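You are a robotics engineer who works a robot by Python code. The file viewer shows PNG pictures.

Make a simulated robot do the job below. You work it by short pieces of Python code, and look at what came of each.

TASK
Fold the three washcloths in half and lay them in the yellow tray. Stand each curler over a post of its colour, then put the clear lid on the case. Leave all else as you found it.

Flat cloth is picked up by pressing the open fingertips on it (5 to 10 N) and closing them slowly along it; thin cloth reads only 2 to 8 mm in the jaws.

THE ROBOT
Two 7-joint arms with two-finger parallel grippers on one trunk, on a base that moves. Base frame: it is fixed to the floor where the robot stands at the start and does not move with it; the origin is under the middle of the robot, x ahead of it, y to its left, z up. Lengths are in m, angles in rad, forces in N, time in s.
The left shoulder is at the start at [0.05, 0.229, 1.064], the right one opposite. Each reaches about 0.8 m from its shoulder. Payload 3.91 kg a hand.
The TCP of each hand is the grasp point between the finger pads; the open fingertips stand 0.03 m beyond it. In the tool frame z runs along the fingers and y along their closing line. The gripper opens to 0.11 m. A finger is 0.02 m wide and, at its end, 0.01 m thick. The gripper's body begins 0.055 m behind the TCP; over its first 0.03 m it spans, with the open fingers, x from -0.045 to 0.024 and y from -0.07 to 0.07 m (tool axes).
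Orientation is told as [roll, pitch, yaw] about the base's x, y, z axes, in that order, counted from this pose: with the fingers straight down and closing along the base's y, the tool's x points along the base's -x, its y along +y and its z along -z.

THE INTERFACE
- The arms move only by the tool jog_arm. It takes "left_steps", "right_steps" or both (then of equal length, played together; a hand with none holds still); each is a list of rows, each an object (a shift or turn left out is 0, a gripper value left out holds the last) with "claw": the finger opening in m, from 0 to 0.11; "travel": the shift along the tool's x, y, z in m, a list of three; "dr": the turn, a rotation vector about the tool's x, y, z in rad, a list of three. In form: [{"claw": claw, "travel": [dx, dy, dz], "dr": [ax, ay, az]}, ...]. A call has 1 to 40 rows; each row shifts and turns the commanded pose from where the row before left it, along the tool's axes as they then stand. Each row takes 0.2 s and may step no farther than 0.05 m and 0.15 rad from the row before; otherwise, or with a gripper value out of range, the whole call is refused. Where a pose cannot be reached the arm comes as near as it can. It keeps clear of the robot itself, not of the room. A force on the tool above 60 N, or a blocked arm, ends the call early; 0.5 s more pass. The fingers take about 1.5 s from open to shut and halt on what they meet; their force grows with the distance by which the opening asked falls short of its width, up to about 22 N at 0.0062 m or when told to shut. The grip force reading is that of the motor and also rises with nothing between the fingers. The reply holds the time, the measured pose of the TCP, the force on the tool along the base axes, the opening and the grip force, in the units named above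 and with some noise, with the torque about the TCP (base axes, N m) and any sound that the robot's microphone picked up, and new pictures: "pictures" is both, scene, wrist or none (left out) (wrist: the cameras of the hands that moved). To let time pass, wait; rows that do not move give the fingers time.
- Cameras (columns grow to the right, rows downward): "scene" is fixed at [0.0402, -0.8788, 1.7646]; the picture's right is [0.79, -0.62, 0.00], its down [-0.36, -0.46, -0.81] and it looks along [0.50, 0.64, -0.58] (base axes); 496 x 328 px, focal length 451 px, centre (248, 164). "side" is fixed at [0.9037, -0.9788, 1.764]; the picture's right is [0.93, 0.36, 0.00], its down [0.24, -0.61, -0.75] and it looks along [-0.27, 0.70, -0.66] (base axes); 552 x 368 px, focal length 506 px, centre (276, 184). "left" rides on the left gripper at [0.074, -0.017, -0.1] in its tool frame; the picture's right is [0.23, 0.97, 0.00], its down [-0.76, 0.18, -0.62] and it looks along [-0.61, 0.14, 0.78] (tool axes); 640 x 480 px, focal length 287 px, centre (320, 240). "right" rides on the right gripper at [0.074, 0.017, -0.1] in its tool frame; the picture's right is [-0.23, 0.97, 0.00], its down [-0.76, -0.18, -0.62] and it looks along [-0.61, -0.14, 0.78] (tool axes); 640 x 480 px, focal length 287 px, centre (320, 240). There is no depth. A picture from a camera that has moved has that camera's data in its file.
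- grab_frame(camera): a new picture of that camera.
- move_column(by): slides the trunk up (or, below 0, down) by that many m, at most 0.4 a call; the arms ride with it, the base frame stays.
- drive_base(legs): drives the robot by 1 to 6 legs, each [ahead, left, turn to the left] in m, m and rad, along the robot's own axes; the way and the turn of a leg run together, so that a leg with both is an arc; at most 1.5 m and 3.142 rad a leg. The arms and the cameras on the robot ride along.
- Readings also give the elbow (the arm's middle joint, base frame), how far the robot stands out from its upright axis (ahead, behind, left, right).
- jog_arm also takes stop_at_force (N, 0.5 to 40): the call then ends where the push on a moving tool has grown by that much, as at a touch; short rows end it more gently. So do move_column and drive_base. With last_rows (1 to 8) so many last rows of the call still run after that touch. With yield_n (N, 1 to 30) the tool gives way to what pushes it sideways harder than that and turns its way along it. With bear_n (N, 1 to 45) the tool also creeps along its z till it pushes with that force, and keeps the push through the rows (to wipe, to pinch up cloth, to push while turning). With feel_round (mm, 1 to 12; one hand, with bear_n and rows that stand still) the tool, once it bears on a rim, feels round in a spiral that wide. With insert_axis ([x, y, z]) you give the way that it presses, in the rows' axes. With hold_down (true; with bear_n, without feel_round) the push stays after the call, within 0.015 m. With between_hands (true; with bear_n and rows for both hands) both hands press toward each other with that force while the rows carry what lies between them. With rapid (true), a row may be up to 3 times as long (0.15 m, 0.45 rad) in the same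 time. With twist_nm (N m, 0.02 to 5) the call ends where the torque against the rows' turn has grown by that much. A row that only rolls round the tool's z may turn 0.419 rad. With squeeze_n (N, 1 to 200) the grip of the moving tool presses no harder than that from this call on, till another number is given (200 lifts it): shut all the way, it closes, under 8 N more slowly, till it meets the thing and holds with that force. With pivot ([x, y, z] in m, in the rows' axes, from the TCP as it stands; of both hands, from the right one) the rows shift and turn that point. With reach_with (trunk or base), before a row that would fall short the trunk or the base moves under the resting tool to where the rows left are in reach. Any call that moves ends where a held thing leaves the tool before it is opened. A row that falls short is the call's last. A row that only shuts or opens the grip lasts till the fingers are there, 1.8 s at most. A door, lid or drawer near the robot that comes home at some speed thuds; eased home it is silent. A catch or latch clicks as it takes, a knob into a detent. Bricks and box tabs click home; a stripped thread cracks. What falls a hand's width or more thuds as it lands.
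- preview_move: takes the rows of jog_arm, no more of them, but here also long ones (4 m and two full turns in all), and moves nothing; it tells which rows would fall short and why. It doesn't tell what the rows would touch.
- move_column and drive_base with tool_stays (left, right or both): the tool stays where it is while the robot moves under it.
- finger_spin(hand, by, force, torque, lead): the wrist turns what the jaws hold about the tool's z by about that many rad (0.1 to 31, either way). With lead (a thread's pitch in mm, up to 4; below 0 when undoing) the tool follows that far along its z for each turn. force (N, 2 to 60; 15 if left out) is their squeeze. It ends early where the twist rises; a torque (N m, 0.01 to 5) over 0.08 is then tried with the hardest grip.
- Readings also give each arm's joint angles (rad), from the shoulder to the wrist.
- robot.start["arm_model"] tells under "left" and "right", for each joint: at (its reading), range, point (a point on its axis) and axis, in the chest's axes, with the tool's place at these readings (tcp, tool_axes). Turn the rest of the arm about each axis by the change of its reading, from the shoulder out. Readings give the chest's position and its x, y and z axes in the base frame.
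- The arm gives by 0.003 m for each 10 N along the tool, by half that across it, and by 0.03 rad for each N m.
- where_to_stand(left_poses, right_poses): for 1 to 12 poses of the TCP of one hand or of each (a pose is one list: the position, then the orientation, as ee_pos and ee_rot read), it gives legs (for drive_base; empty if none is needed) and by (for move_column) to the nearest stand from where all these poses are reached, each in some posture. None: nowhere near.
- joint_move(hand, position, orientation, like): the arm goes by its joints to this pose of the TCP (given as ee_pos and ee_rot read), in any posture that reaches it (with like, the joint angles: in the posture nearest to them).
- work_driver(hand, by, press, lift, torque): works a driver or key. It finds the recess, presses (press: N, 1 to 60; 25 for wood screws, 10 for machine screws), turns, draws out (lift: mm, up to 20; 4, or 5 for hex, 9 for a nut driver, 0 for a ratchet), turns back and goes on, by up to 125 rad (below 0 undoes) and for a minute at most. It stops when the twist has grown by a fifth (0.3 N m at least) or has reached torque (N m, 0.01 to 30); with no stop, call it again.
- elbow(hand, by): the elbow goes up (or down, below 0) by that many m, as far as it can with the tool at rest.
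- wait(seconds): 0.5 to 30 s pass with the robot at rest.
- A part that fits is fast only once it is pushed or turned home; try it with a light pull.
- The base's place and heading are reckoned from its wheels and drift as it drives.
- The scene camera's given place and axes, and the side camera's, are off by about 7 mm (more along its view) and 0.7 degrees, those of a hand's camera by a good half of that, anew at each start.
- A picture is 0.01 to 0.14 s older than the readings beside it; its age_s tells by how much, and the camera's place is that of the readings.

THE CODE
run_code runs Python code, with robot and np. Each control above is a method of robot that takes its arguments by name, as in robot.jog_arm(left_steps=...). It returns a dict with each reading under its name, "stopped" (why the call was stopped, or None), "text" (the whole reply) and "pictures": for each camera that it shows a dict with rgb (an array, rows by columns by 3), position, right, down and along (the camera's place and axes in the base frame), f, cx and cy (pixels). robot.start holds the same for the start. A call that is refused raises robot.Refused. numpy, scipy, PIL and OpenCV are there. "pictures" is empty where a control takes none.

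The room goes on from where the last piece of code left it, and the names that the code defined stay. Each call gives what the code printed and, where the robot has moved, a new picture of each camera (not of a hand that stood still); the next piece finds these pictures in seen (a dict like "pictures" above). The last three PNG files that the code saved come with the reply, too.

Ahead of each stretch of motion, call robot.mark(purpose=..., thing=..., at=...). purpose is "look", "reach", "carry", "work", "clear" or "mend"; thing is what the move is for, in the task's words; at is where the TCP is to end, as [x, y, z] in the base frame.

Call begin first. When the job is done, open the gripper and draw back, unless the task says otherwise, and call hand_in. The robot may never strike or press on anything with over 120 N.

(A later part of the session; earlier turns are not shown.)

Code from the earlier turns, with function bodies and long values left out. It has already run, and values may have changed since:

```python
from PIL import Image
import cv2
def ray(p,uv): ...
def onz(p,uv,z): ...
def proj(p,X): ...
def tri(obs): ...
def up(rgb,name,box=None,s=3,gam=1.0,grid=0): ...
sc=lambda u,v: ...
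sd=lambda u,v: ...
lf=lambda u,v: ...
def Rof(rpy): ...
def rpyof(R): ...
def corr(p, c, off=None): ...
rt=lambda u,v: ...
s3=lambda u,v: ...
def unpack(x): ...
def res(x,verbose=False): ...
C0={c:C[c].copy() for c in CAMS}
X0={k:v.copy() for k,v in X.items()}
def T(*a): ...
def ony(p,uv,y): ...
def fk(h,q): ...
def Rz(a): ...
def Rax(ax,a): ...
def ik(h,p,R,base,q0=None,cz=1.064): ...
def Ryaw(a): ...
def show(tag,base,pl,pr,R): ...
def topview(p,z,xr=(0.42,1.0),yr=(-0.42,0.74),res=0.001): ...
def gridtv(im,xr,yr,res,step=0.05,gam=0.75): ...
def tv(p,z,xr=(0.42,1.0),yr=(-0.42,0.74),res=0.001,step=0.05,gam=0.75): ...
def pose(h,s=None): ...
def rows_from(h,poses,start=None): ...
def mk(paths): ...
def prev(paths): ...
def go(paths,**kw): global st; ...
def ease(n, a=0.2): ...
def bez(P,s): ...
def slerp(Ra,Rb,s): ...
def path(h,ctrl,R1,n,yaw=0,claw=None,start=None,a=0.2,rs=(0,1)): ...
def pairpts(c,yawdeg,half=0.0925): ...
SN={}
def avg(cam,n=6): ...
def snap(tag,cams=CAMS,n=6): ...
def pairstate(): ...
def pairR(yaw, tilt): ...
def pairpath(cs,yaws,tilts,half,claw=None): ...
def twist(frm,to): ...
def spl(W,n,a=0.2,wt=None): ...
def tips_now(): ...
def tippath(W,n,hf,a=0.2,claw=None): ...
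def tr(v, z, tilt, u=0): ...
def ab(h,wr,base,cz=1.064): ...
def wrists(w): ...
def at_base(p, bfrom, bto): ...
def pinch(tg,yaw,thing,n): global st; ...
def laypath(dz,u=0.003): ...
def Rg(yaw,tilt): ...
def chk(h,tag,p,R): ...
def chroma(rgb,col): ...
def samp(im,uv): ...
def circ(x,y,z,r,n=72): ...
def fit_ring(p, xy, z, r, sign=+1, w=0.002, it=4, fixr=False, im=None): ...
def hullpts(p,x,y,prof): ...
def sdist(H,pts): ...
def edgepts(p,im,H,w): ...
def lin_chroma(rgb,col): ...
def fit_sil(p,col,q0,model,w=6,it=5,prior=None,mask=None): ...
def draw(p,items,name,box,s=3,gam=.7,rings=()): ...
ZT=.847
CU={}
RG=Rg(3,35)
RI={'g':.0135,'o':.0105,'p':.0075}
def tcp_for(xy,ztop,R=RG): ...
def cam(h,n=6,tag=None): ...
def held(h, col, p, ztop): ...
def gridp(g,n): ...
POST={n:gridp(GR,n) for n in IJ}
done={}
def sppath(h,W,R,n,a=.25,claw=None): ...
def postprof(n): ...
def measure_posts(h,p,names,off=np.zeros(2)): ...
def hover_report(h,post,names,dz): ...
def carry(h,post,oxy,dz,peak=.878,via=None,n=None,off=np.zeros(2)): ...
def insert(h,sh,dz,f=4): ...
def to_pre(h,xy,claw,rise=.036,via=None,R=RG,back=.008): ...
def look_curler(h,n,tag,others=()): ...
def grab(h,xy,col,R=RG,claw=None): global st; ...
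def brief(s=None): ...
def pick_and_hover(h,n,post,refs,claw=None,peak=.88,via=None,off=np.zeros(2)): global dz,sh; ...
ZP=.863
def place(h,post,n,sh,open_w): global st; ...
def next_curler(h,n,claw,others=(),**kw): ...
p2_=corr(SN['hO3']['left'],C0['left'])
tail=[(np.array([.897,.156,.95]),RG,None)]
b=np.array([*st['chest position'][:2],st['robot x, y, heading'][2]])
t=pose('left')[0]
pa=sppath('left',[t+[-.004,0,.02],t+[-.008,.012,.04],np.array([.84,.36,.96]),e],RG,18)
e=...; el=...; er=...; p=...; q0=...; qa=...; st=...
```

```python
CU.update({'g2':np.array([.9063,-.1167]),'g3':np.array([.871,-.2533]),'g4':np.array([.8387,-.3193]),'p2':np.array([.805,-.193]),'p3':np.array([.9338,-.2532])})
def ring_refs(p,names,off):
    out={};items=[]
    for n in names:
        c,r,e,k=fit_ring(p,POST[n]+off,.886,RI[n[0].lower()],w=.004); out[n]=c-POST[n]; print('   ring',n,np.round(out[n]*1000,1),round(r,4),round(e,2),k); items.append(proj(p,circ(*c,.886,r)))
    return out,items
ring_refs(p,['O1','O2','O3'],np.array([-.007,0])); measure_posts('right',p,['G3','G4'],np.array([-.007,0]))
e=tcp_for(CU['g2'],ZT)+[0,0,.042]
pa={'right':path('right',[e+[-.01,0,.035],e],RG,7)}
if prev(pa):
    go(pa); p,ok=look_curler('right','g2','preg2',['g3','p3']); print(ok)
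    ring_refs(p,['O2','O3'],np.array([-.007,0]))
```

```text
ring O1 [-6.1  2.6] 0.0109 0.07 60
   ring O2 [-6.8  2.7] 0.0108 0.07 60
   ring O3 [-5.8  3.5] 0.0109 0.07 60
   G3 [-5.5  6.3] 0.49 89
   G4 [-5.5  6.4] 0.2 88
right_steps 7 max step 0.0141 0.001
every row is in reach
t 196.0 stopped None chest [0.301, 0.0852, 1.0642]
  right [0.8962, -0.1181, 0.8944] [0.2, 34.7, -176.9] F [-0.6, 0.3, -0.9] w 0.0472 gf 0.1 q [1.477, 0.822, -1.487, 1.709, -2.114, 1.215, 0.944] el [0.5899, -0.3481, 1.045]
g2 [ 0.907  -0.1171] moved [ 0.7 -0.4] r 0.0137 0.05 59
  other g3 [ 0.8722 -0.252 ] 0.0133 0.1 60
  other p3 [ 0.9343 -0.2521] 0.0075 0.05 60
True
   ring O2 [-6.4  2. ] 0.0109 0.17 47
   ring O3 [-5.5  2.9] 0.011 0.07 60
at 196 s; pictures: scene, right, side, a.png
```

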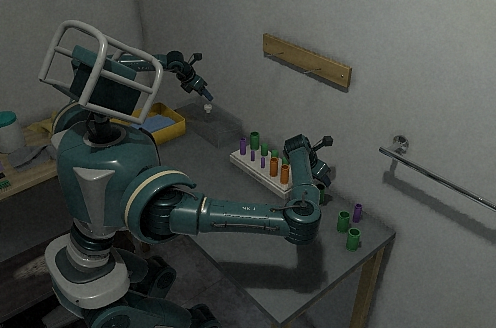

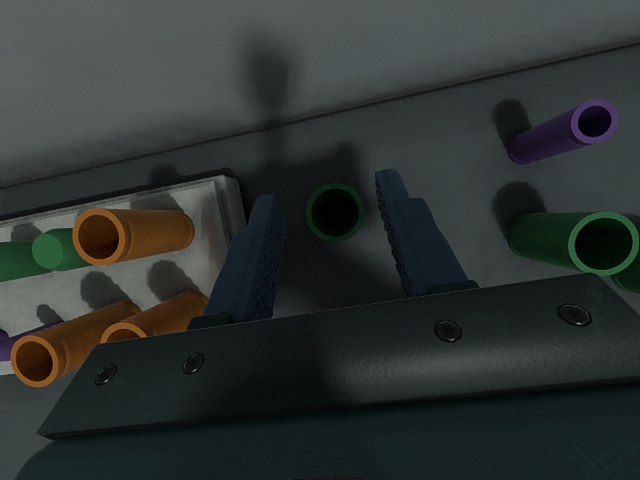

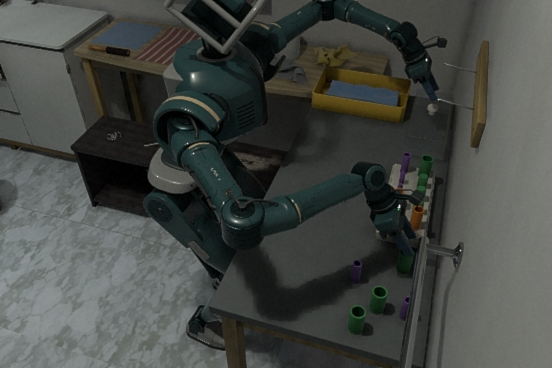

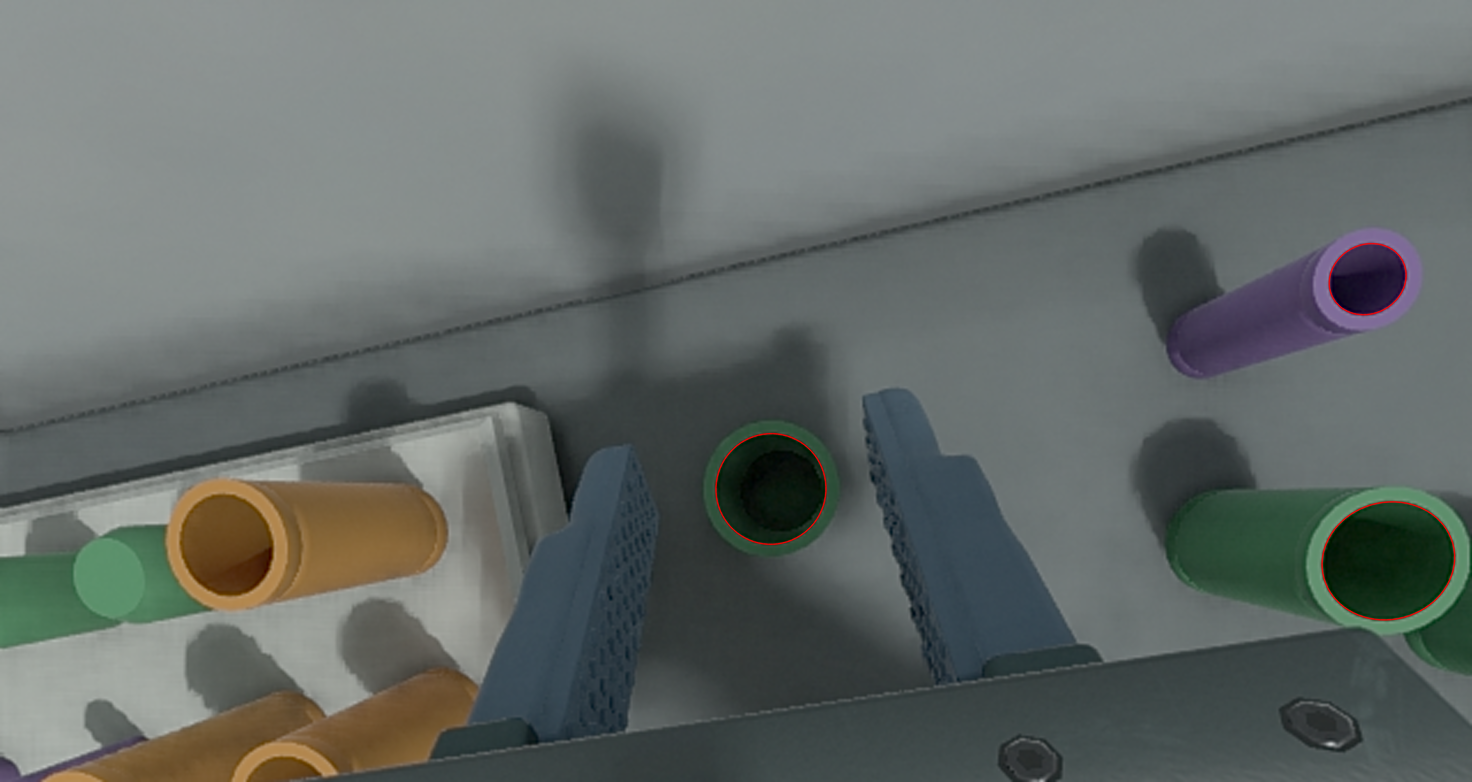

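```python
def carry(h,post,oxy,dz,peak=.878,via=None,n=None,off=np.zeros(2)):
    t=pose(h)[0]; e=np.array([*(POST[post]+off-oxy),ZP+.010+dz]); d=e[:2]-t[:2]; L=np.linalg.norm(d); dn=d/L
    W=[t+[0,0,.03],np.array([*(t[:2]+dn*.008),.862+dz]),np.array([*(t[:2]+dn*.04),peak+dz])]
    if via is not None: W+=[np.array([*v,peak+dz+.003]) for v in via]; dn=(e[:2]-np.array(via[-1])); dn/=np.linalg.norm(dn)
    W+=[np.array([*(e[:2]-dn*.02),peak+dz]),np.array([*(e[:2]-dn*.003),peak+dz-.012]),e]
    Lp=np.linalg.norm(np.diff(np.array([t]+W),axis=0),axis=1).sum()
    return sppath(h,W,RG,n or int(Lp/.021)+5)
def hover_report(h,post,names,dz):
    p=cam(h,tag='h'+post); t,R=pose(h); ztop=t[2]-dz+(ZT-.7865)
    c,r=held(h,post[0].lower(),p,ztop)
    o,items=measure_posts(h,p,[n for n in names if n not in done],OFF); o2,it2=ring_refs(p,[n for n in names if n in done],OFF); o.update(o2)
    items+=it2+[proj(p,circ(*c,ztop,r)),proj(p,circ(*c,ztop-.0605,r))]
    m=np.median(list(o.values()),axis=0); print('post offset',np.round(m*1000,1),'curler offset',np.round((c-POST[post])*1000,1),'needed shift mm',np.round((POST[post]+m-c)*1000,1))
    draw(p,items,'a.png',(120,60,520,360),3.5,.55)
    Image.fromarray(np.clip(255*(np.clip(cv2.resize(p['rgb'][160:260,270:370],None,fx=9,fy=9,interpolation=cv2.INTER_CUBIC),0,255)/80)**.6,0,255).astype(np.uint8)).save('b.png')
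    return POST[post]+m-c
OFF=np.array([-.006,.001])
pick_and_hover('right','g2','G2',['G3','G4','G1','O3'],peak=.902,off=OFF)
```

```text
t 197.3 stopped None chest [0.301, 0.0852, 1.0642]
  right [0.897, -0.117, 0.8529] [-0.2, 35.0, -177.2] F [-0.1, 1.0, -0.9] w 0.0472 gf 0.0 q [1.398, 0.817, -1.51, 1.695, -2.194, 1.14, 0.983] el [0.588, -0.3471, 1.026]
width 0.0323 11.3 None
held ring [ 0.9071 -0.1151] vs nominal [-0.0001  0.0013] r 0.0137 0.05 54
right_steps 22 max step 0.0248 0.0
every row is in reach
t 203.4 stopped None chest [0.3012, 0.0853, 1.0612]
  right [0.8915, 0.1552, 0.9383] [0.1, 34.9, -177.0] F [-0.3, 0.7, -0.8] w 0.0323 gf 10.8 q [1.609, 0.049, -1.517, 1.26, -2.121, 1.415, 1.218] el [0.668, -0.1272, 1.074]
held ring [0.9019 0.1568] vs nominal [0.0001 0.0011] r 0.0137 0.06 53
   G3 [-7.2  1.8] 0.29 67
   G4 [-7.4  3. ] 0.29 106
   ring G1 [-5.9  0.2] 0.0136 0.06 38
   ring O3 [-7.1  6.4] 0.0106 0.06 39
post offset [-7.1  2.4] curler offset [-6.1  0.7] needed shift mm [-1.   1.7]
at 203 s; pictures: scene, right, side, a.png, b.png
```

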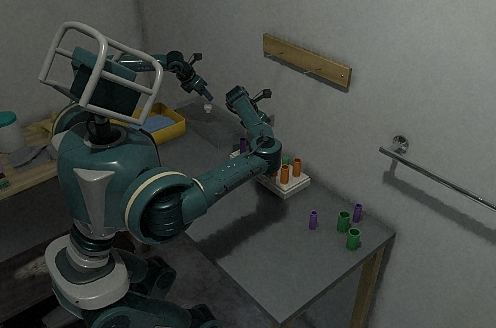

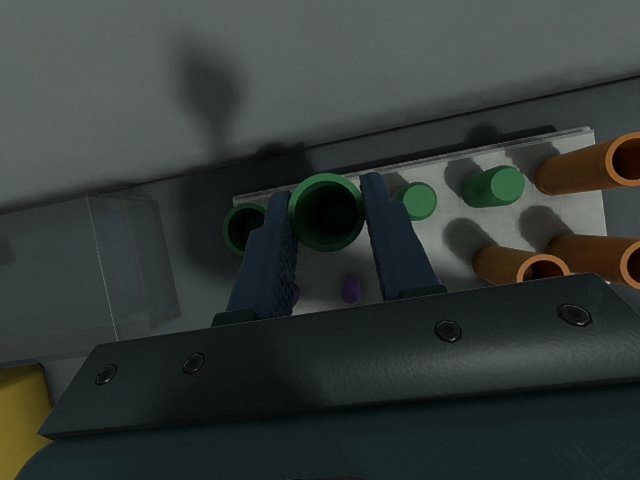

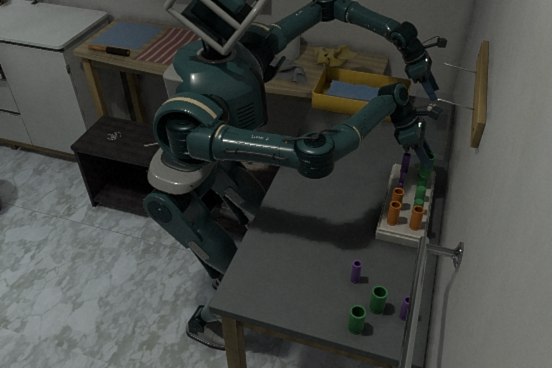

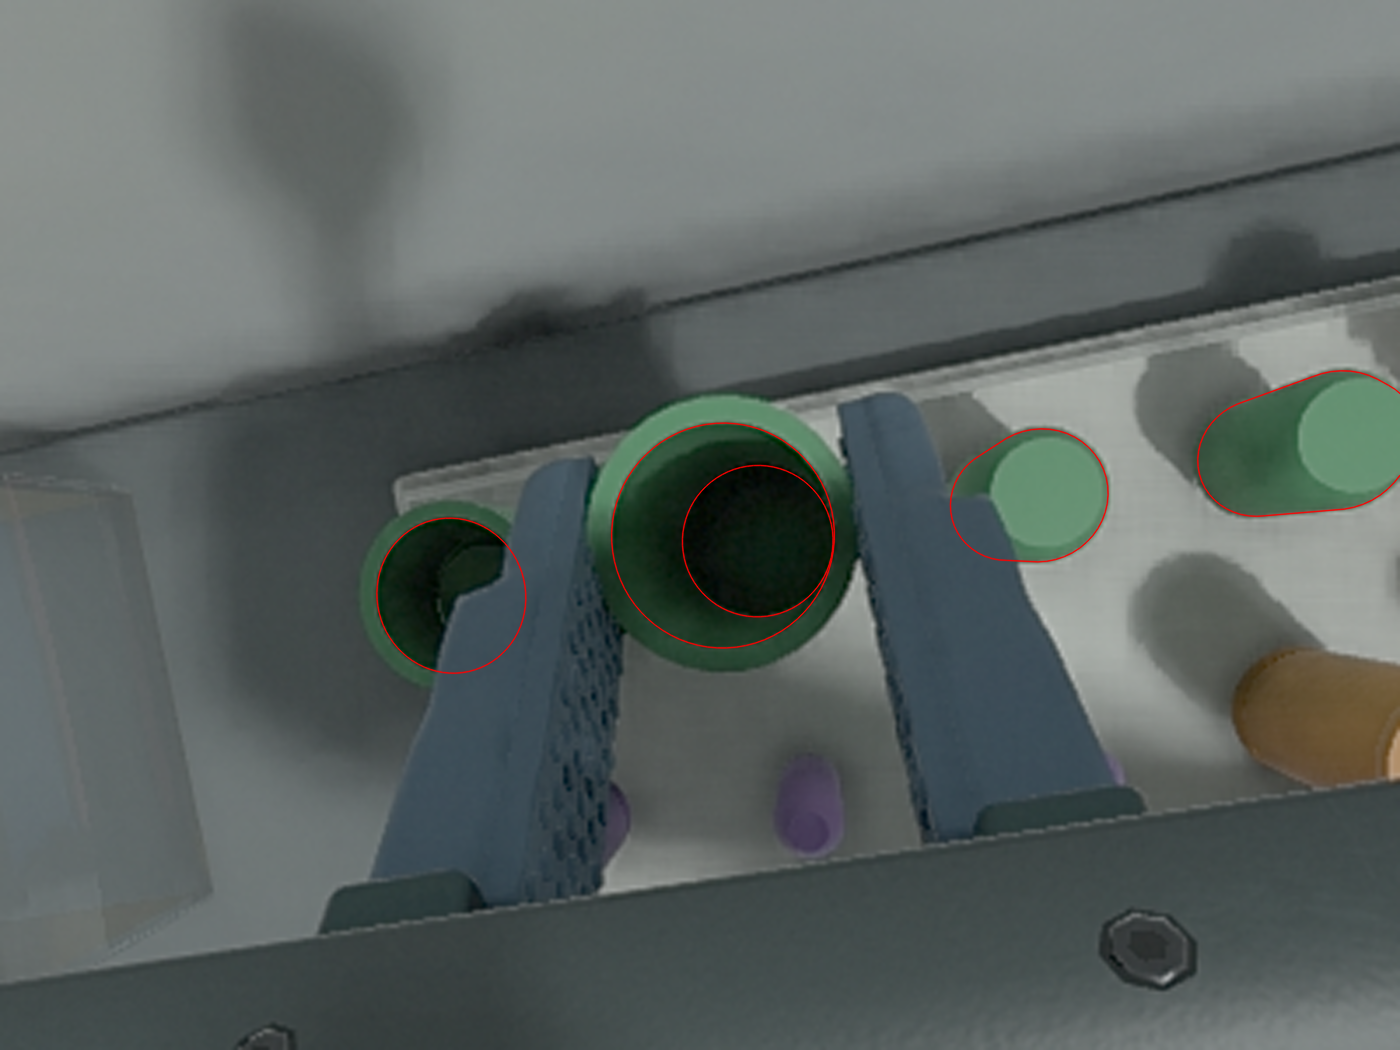

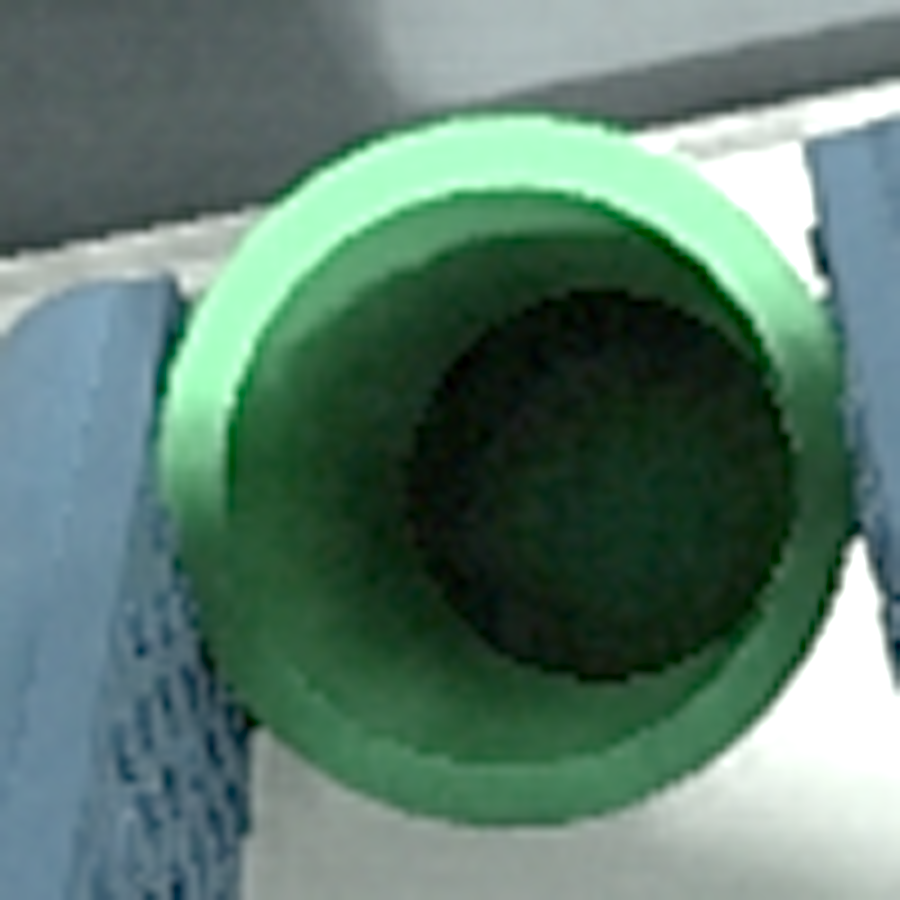

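```python
def insert(h,sh,dz,f=4):
    t,R=pose(h); e=np.array([t[0]+sh[0],t[1]+sh[1],.818+dz])
    W=[np.array([e[0],e[1],t[2]-.003])]; n=int(np.ceil((W[0][2]-e[2])/.005))
    W+=[W[0]+(e-W[0])*(i+1)/n for i in range(n)]
    go({h:[(w,RG,None) for w in W]},stop_at_force=f)
    zb=pose(h)[0][2]-dz; print('curler bottom z',round(zb,4)); return zb
CU['g3']=np.array([.8722,-.2525]); CU['p3']=np.array([.9343,-.2525])
if place('right','G2','g2',np.array([-.0007,.0002]),.0385):
    print(next_curler('right','g3',.045,['g4','p3'],rise=.042,via=[[.875,0,.94],[.866,-.15,.925]],back=.003))
```

```text
t 206.5 stopped stopped in row 12 (right hand): the force on the tool changed by as much as was asked; the commanded pose now lies on the row's line, as far along as the tool got chest [0.3011, 0.0853, 1.0612]
  right [0.8911, 0.1558, 0.8918] [0.1, 34.8, -177.1] F [-0.3, 0.1, -0.2] w 0.0323 gf 10.9 q [1.534, 0.049, -1.564, 1.264, -2.182, 1.356, 1.262] el [0.668, -0.127, 1.0499]
curler bottom z 0.8253
t 207.0 stopped None chest [0.3012, 0.0853, 1.0612]
  right [0.891, 0.1559, 0.8917] [0.1, 34.8, -177.1] F [-0.3, 0.4, -0.9] w 0.0383 gf 0.0 q [1.534, 0.049, -1.564, 1.265, -2.182, 1.356, 1.262] el [0.668, -0.127, 1.0499]
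right_steps 24 max step 0.0264 0.0
every row is in reach
t 212.1 stopped None chest [0.3011, 0.0852, 1.061]
  right [0.8629, -0.2532, 0.8935] [-0.1, 35.4, -177.0] F [-0.3, 0.7, -0.8] w 0.0455 gf 0.1 q [1.457, 1.196, -1.47, 1.792, -1.977, 1.066, 0.668] el [0.498, -0.4191, 1.0479]
g3 [ 0.8723 -0.2556] moved [ 0.1 -3.1] r 0.0137 0.06 60
  other g4 [ 0.8402 -0.3223] 0.0133 0.07 41
  other p3 [ 0.9356 -0.2553] 0.0077 0.06 60
True
at 212 s; pictures: scene, right, side, a.png
```

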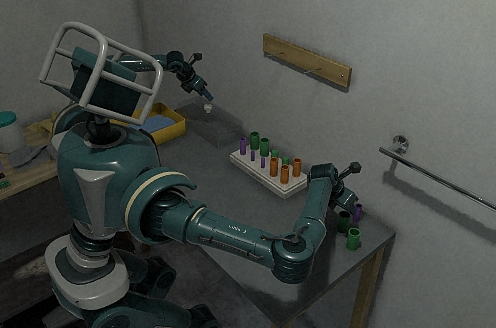

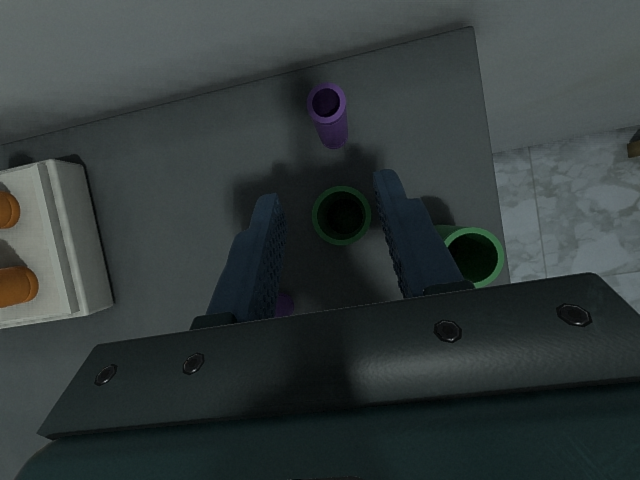

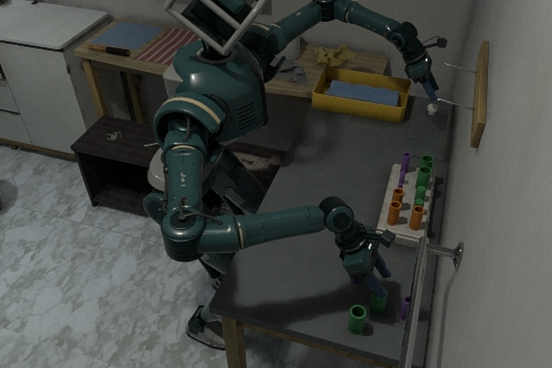

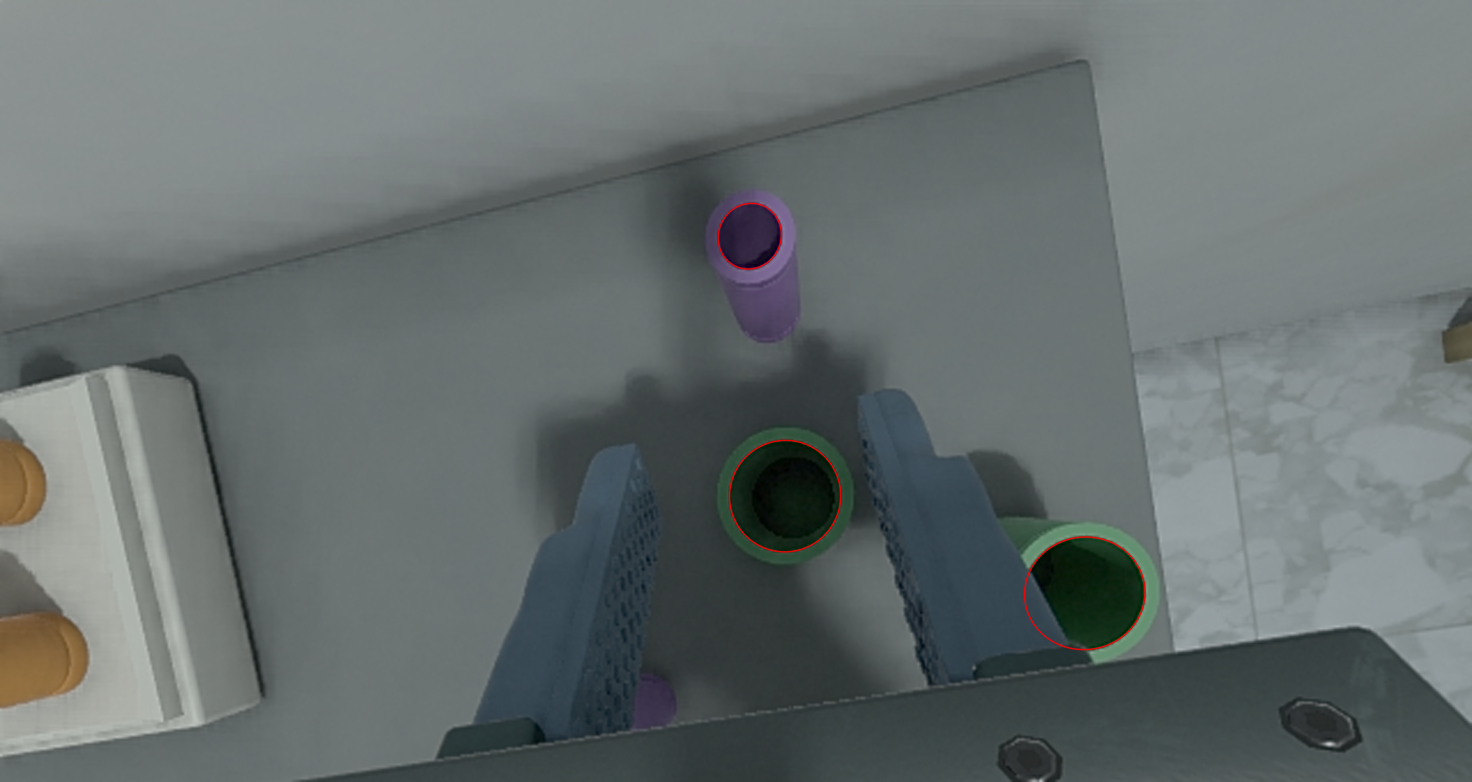

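```python
CU['g3']=CU['g3']-[0,.0011]; CU['g4']=np.array([.8402,-.323]); CU['p3']=np.array([.9356,-.2555])
OFF=np.array([-.0065,.0008])
pick_and_hover('right','g3','G3',['G4','P3','P2','G2','G1','O3'],peak=.902,off=OFF)
```

```text
t 213.6 stopped None chest [0.3011, 0.0853, 1.061]
  right [0.8624, -0.2573, 0.8525] [0.0, 34.6, -177.0] F [-0.2, 0.6, -0.9] w 0.0455 gf 0.0 q [1.379, 1.189, -1.496, 1.768, -2.033, 0.988, 0.688] el [0.4991, -0.4181, 1.037]
width 0.0323 10.2 None
held ring [ 0.8723 -0.2554] vs nominal [-0.0004  0.0012] r 0.0137 0.08 55
right_steps 27 max step 0.0239 0.0
every row is in reach
t 220.4 stopped None chest [0.3012, 0.0853, 1.0611]
  right [0.8939, 0.1006, 0.9394] [-0.2, 35.4, -177.2] F [-0.2, 0.5, -1.0] w 0.0323 gf 10.2 q [1.606, 0.222, -1.511, 1.422, -2.121, 1.407, 1.211] el [0.6659, -0.1809, 1.073]
held ring [0.9038 0.1021] vs nominal [-0.0005  0.001 ] r 0.0138 0.08 51
   G4 [-7.2  1.6] 0.27 66
   P3 [-6.2  1.4] 0.49 51
   P2 [-5.   0.4] 0.5 41
   ring G2 [-6.5  0.1] 0.0136 0.07 37
   ring G1 [-5.9 -0.2] 0.0138 0.07 60
   ring O3 [-6.9  3.9] 0.0104 0.06 60
post offset [-6.4  0.9] curler offset [-6.8  0.2] needed shift mm [0.4 0.7]
at 220 s; pictures: scene, right, side, a.png, b.png
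```

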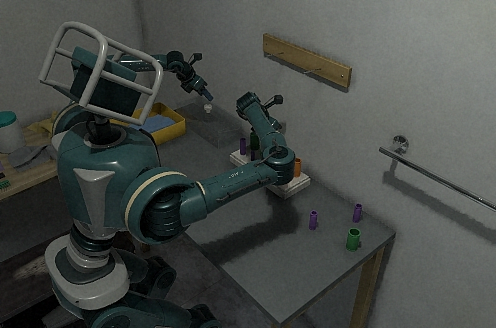

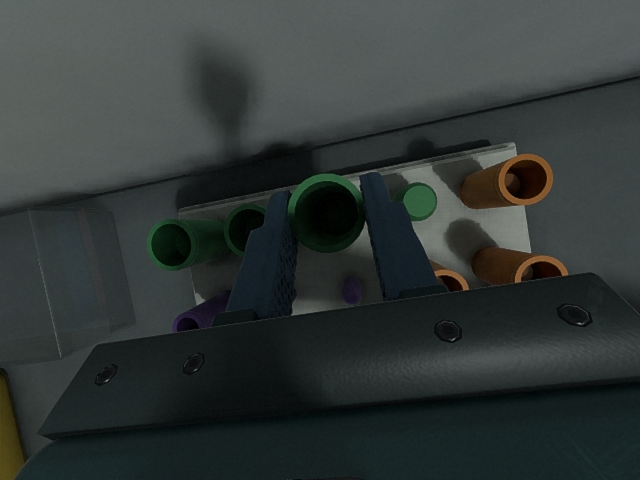

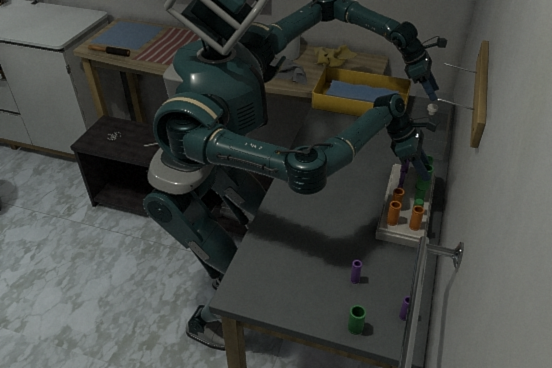

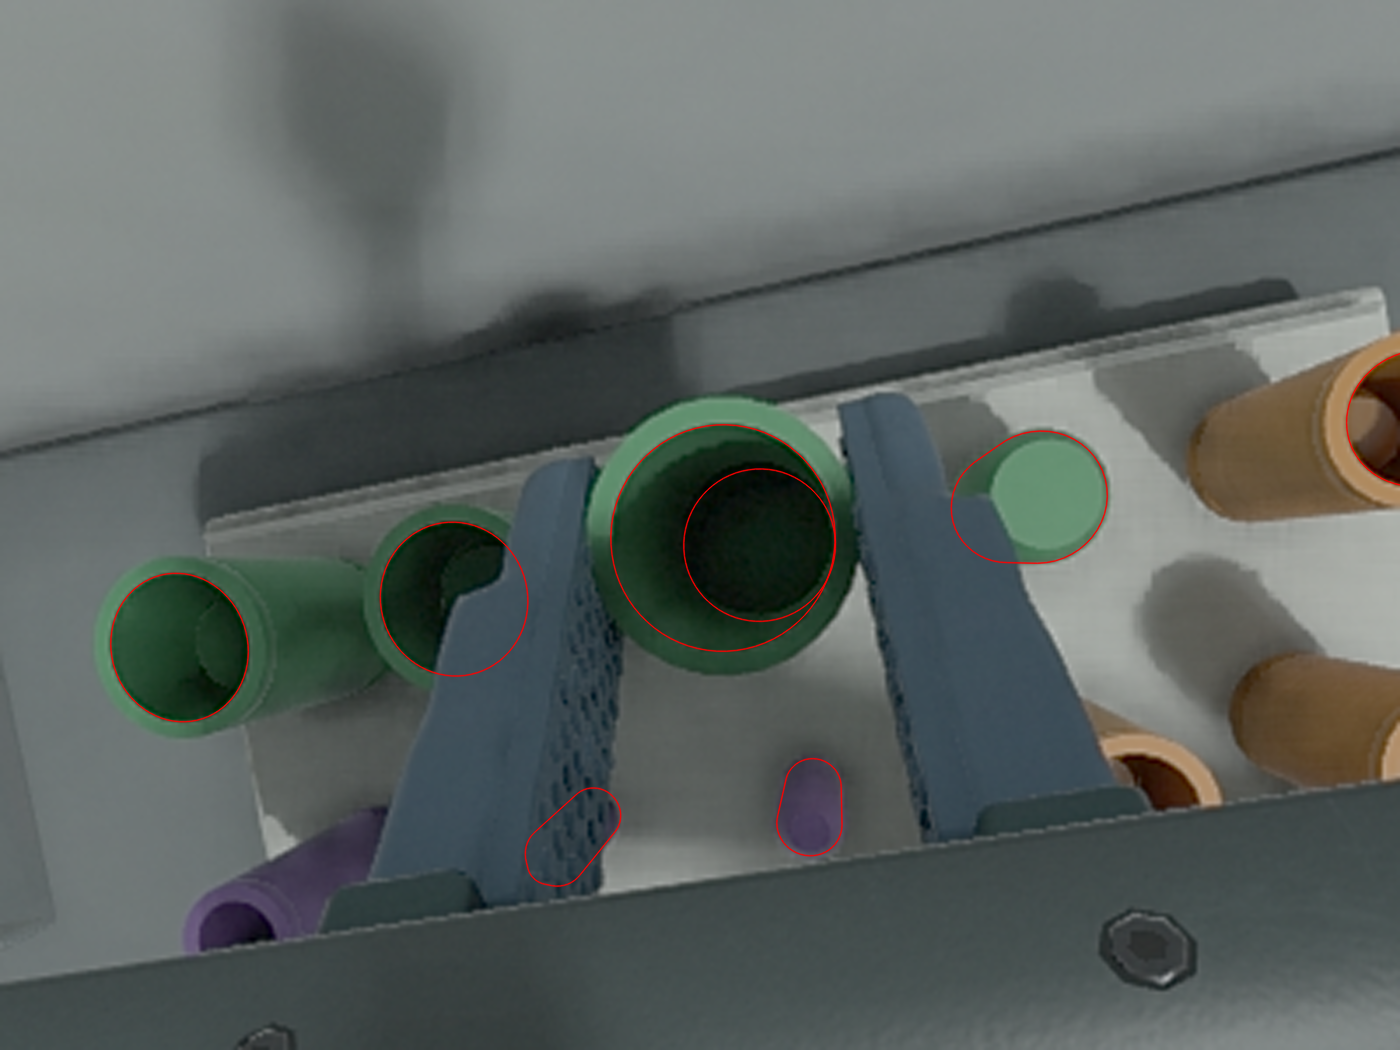

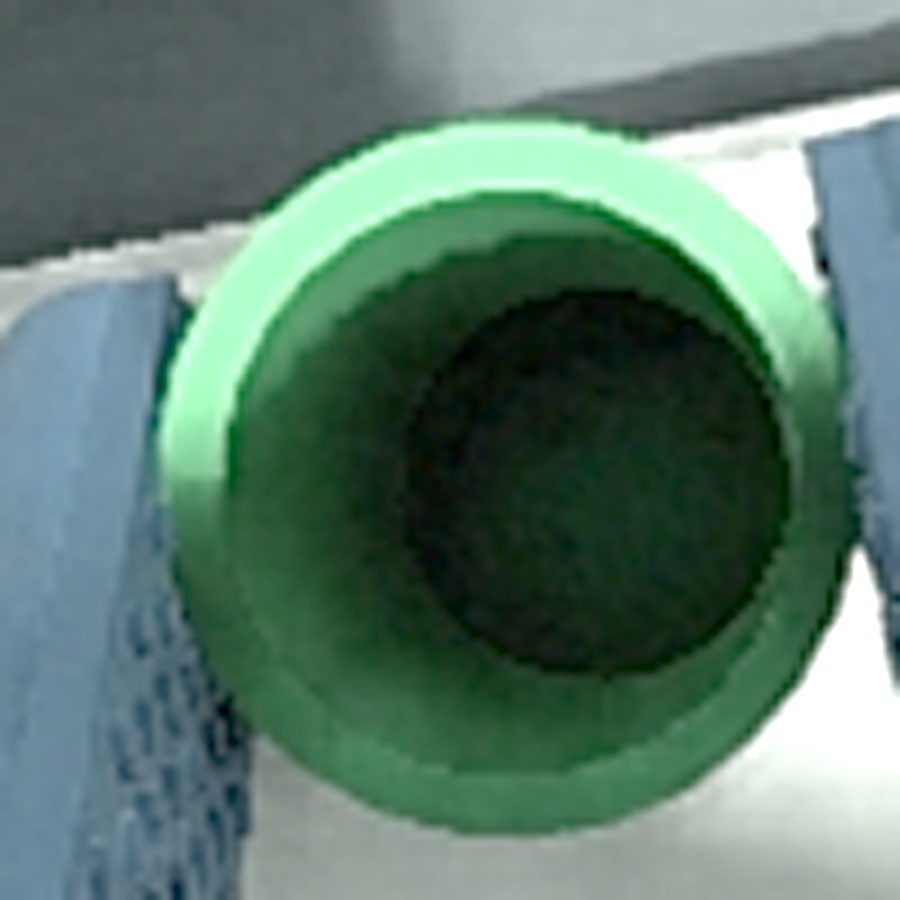

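```python
if place('right','G3','g3',np.array([-.0004,.0005]),.0385):
    print(next_curler('right','g4',.045,[],rise=.042,via=[[.87,-.04,.94],[.84,-.22,.925]],back=.003))
```

```text
t 223.4 stopped stopped in row 12 (right hand): the force on the tool changed by as much as was asked; the commanded pose now lies on the row's line, as far along as the tool got chest [0.3011, 0.0853, 1.061]
  right [0.8935, 0.1013, 0.8912] [0.2, 35.0, -176.5] F [-0.7, 0.6, -0.3] w 0.0323 gf 10.4 q [1.529, 0.222, -1.559, 1.421, -2.187, 1.347, 1.239] el [0.666, -0.1809, 1.0481]
curler bottom z 0.8252
t 224.0 stopped None chest [0.3012, 0.0853, 1.0611]
  right [0.8935, 0.1014, 0.8911] [0.2, 35.0, -176.5] F [-0.6, 0.6, -0.7] w 0.0386 gf 0.0 q [1.529, 0.222, -1.559, 1.421, -2.187, 1.347, 1.239] el [0.666, -0.1809, 1.0481]
right_steps 25 max step 0.0263 0.0
every row is in reach
t 229.5 stopped None chest [0.3012, 0.0854, 1.0613]
  right [0.8279, -0.3239, 0.8946] [-0.2, 35.0, -177.1] F [-0.5, 0.5, -1.1] w 0.0455 gf 0.0 q [1.421, 1.398, -1.438, 1.817, -1.861, 1.004, 0.475] el [0.44, -0.4421, 1.053]
g4 [ 0.8397 -0.3222] moved [-0.5  0.8] r 0.0136 0.09 60
True
at 229 s; pictures: scene, right, side, a.png
```

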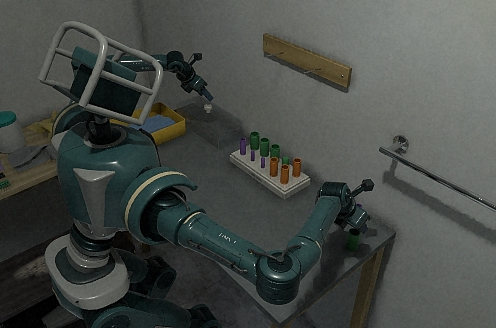

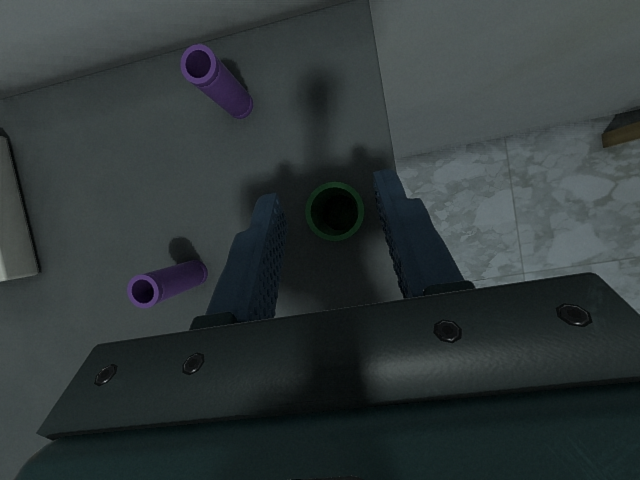

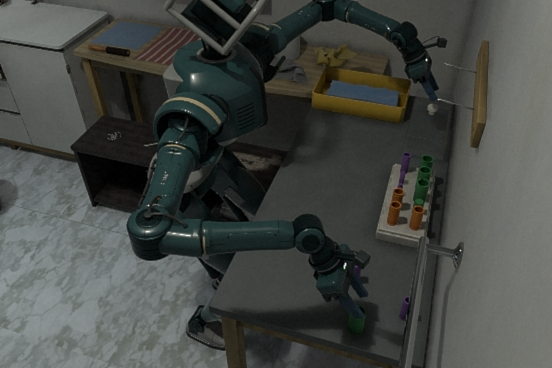

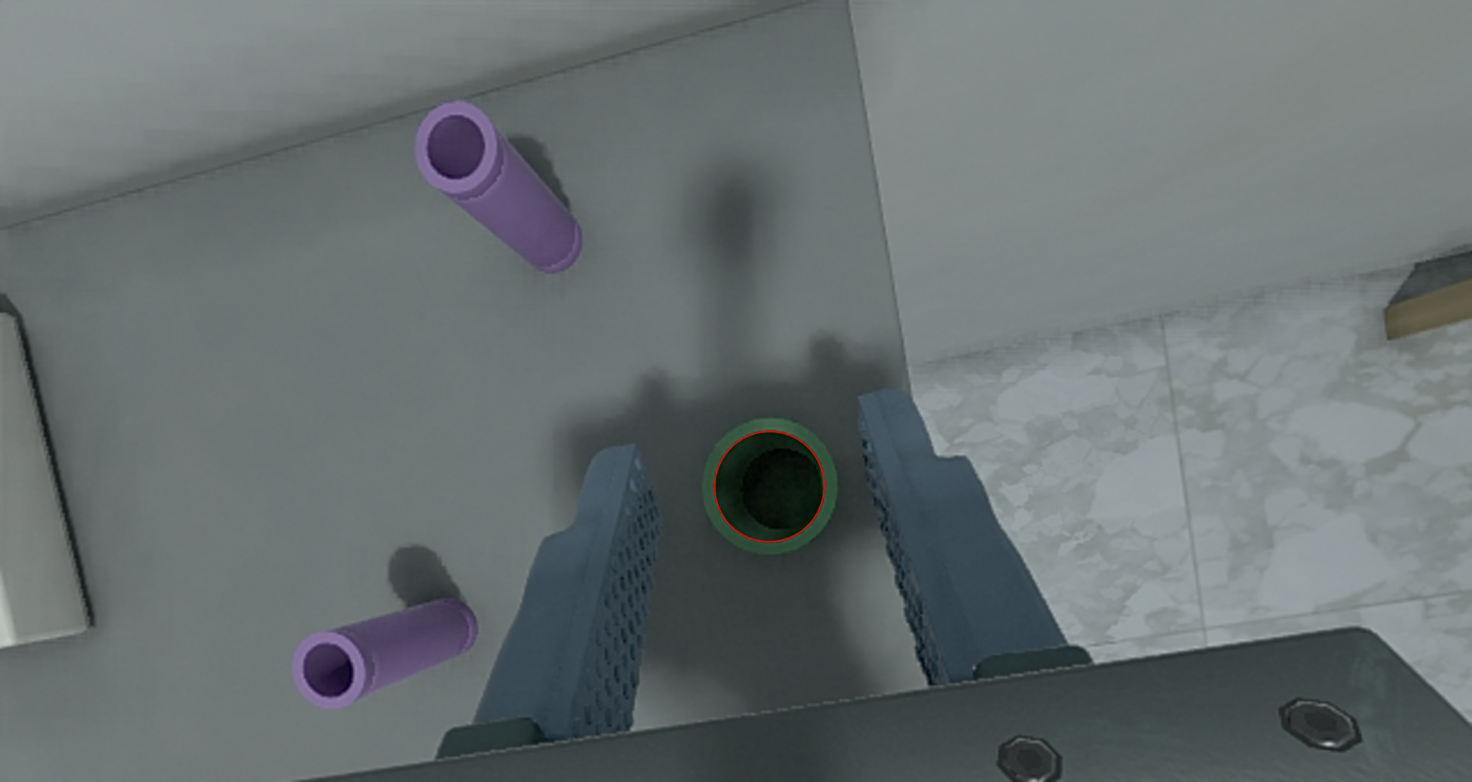

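```python
p=corr(SN['preg4']['right'],C0['right']); c,r,e_,k=fit_ring(p,CU['p2'],ZT,RI['p'],w=.004); print('p2',c,r,e_,k); CU['p2']=c
CU['g4']=CU['g4']-[0,.0011]
OFF=np.array([-.0068,.0008])
pick_and_hover('right','g4','G4',['G3','G2','O3','O1','P2'],peak=.902,off=OFF)
```

```text
p2 [ 0.80622655 -0.1933263 ] 0.007627564321183683 0.08501759988870139 60
t 230.7 stopped None chest [0.3013, 0.0853, 1.0613]
  right [0.83, -0.3238, 0.8531] [0.2, 34.7, -176.9] F [-0.6, 0.4, -1.2] w 0.0455 gf 0.1 q [1.342, 1.379, -1.473, 1.792, -1.929, 0.909, 0.51] el [0.445, -0.4402, 1.0451]
width 0.0327 11.1 None
held ring [ 0.8402 -0.3222] vs nominal [0.0001 0.0011] r 0.0137 0.09 51
right_steps 27 max step 0.0244 0.0
every row is in reach
t 237.7 stopped None chest [0.3012, 0.0853, 1.0608]
  right [0.8972, 0.0466, 0.94] [-0.1, 34.9, -177.0] F [-0.5, 0.7, -0.8] w 0.0327 gf 10.1 q [1.597, 0.377, -1.496, 1.525, -2.103, 1.395, 1.155] el [0.6571, -0.2279, 1.07]
held ring [0.9075 0.0483] vs nominal [0.     0.0011] r 0.0137 0.06 53
   P2 [-6.4  3.6] 0.3 40
   ring G3 [-6.3  1. ] 0.0138 0.07 36
   ring G2 [-6.2  1.7] 0.0139 0.06 60
   ring O3 [-6.5  2.9] 0.0106 0.07 60
   ring O1 [-5.8  0.6] 0.0107 0.08 33
post offset [-6.3  1.7] curler offset [-5.7  0.5] needed shift mm [-0.6  1.2]
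at 238 s; pictures: scene, right, side, a.png, b.png
```

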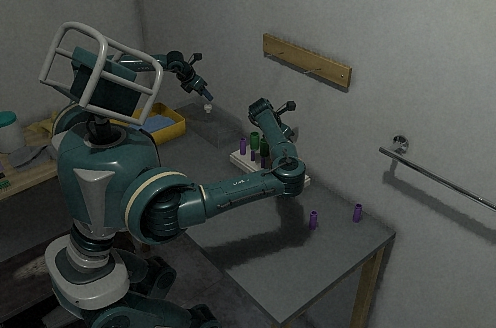

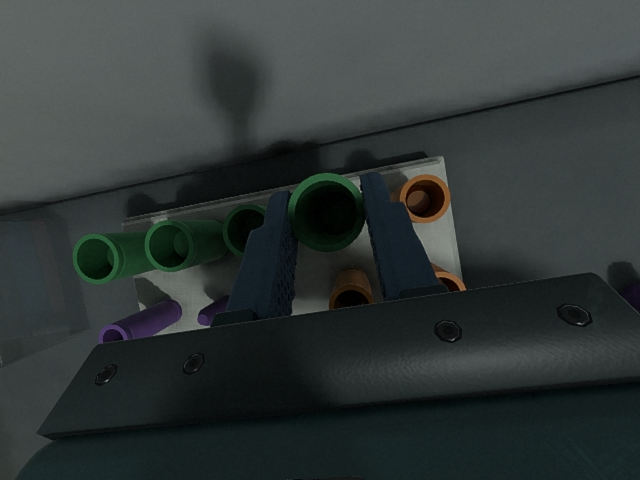

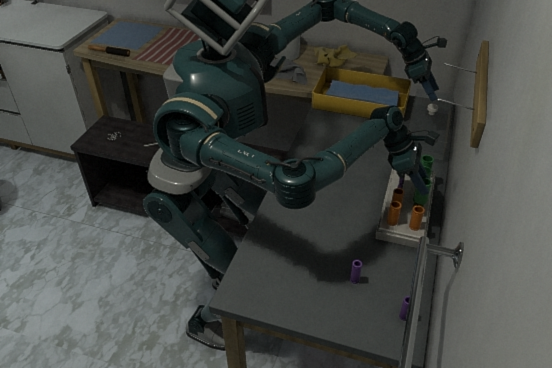

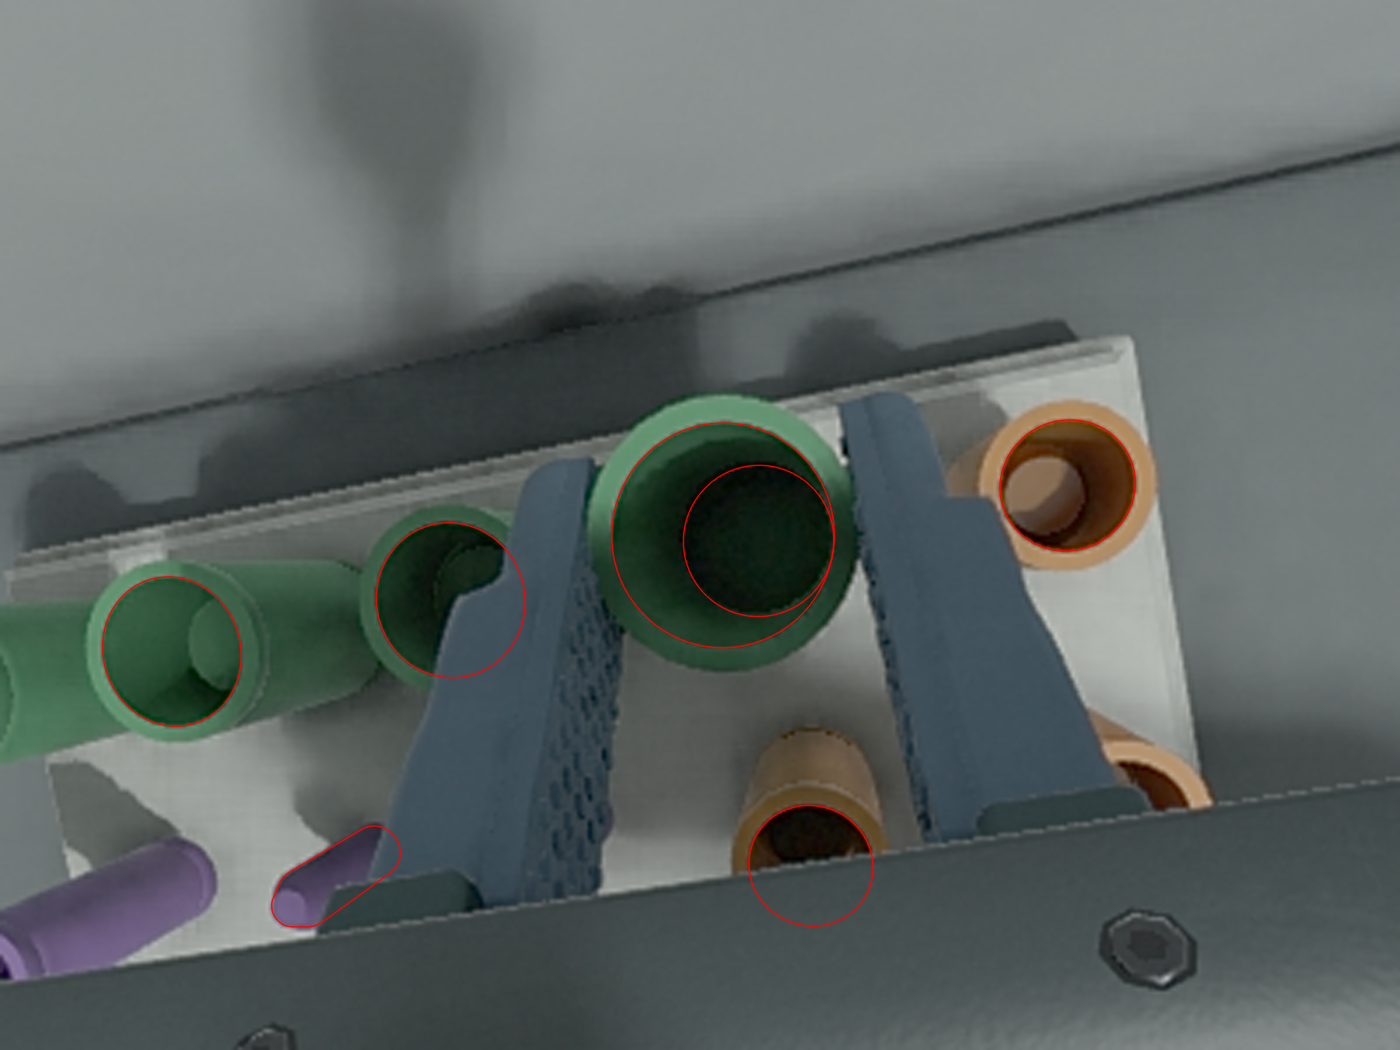

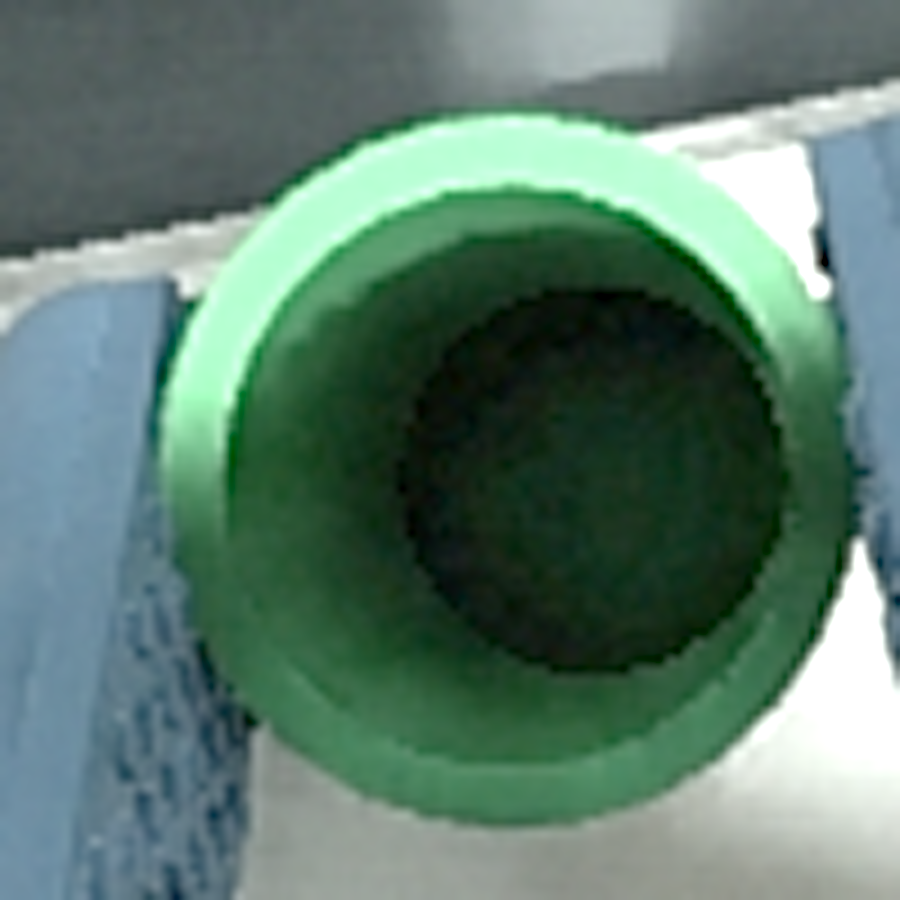

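```python
if place('right','G4','g4',np.array([-.0009,.0006]),.0385):
    print(next_curler('right','p2',.033,[],rise=.044,via=[[.865,-.03,.938],[.82,-.12,.925]],back=.003))
```

```text
t 240.8 stopped stopped in row 12 (right hand): the force on the tool changed by as much as was asked; the commanded pose now lies on the row's line, as far along as the tool got chest [0.3011, 0.0853, 1.0607]
  right [0.8969, 0.0473, 0.8922] [0.3, 35.3, -176.9] F [-0.4, 0.4, -0.6] w 0.0327 gf 10.1 q [1.518, 0.377, -1.541, 1.532, -2.19, 1.335, 1.201] el [0.6561, -0.2279, 1.0461]
curler bottom z 0.8256
t 241.3 stopped None chest [0.3012, 0.0853, 1.0608]
  right [0.8969, 0.0473, 0.8922] [0.3, 35.3, -176.9] F [-0.2, 0.5, -0.9] w 0.0386 gf 0.1 q [1.518, 0.377, -1.541, 1.532, -2.19, 1.335, 1.201] el [0.6561, -0.2279, 1.0461]
right_steps 18 max step 0.0235 0.0
every row is in reach
t 245.2 stopped None chest [0.3011, 0.0853, 1.0613]
  right [0.7946, -0.1936, 0.8941] [-0.1, 35.2, -177.1] F [-0.6, 0.5, -1.2] w 0.0327 gf 0.1 q [1.454, 1.239, -1.48, 2.124, -2.103, 1.187, 0.956] el [0.486, -0.425, 1.049]
p2 [ 0.8047 -0.194 ] moved [-1.5 -0.7] r 0.0077 0.06 59
True
at 245 s; pictures: scene, right, side, a.png
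```

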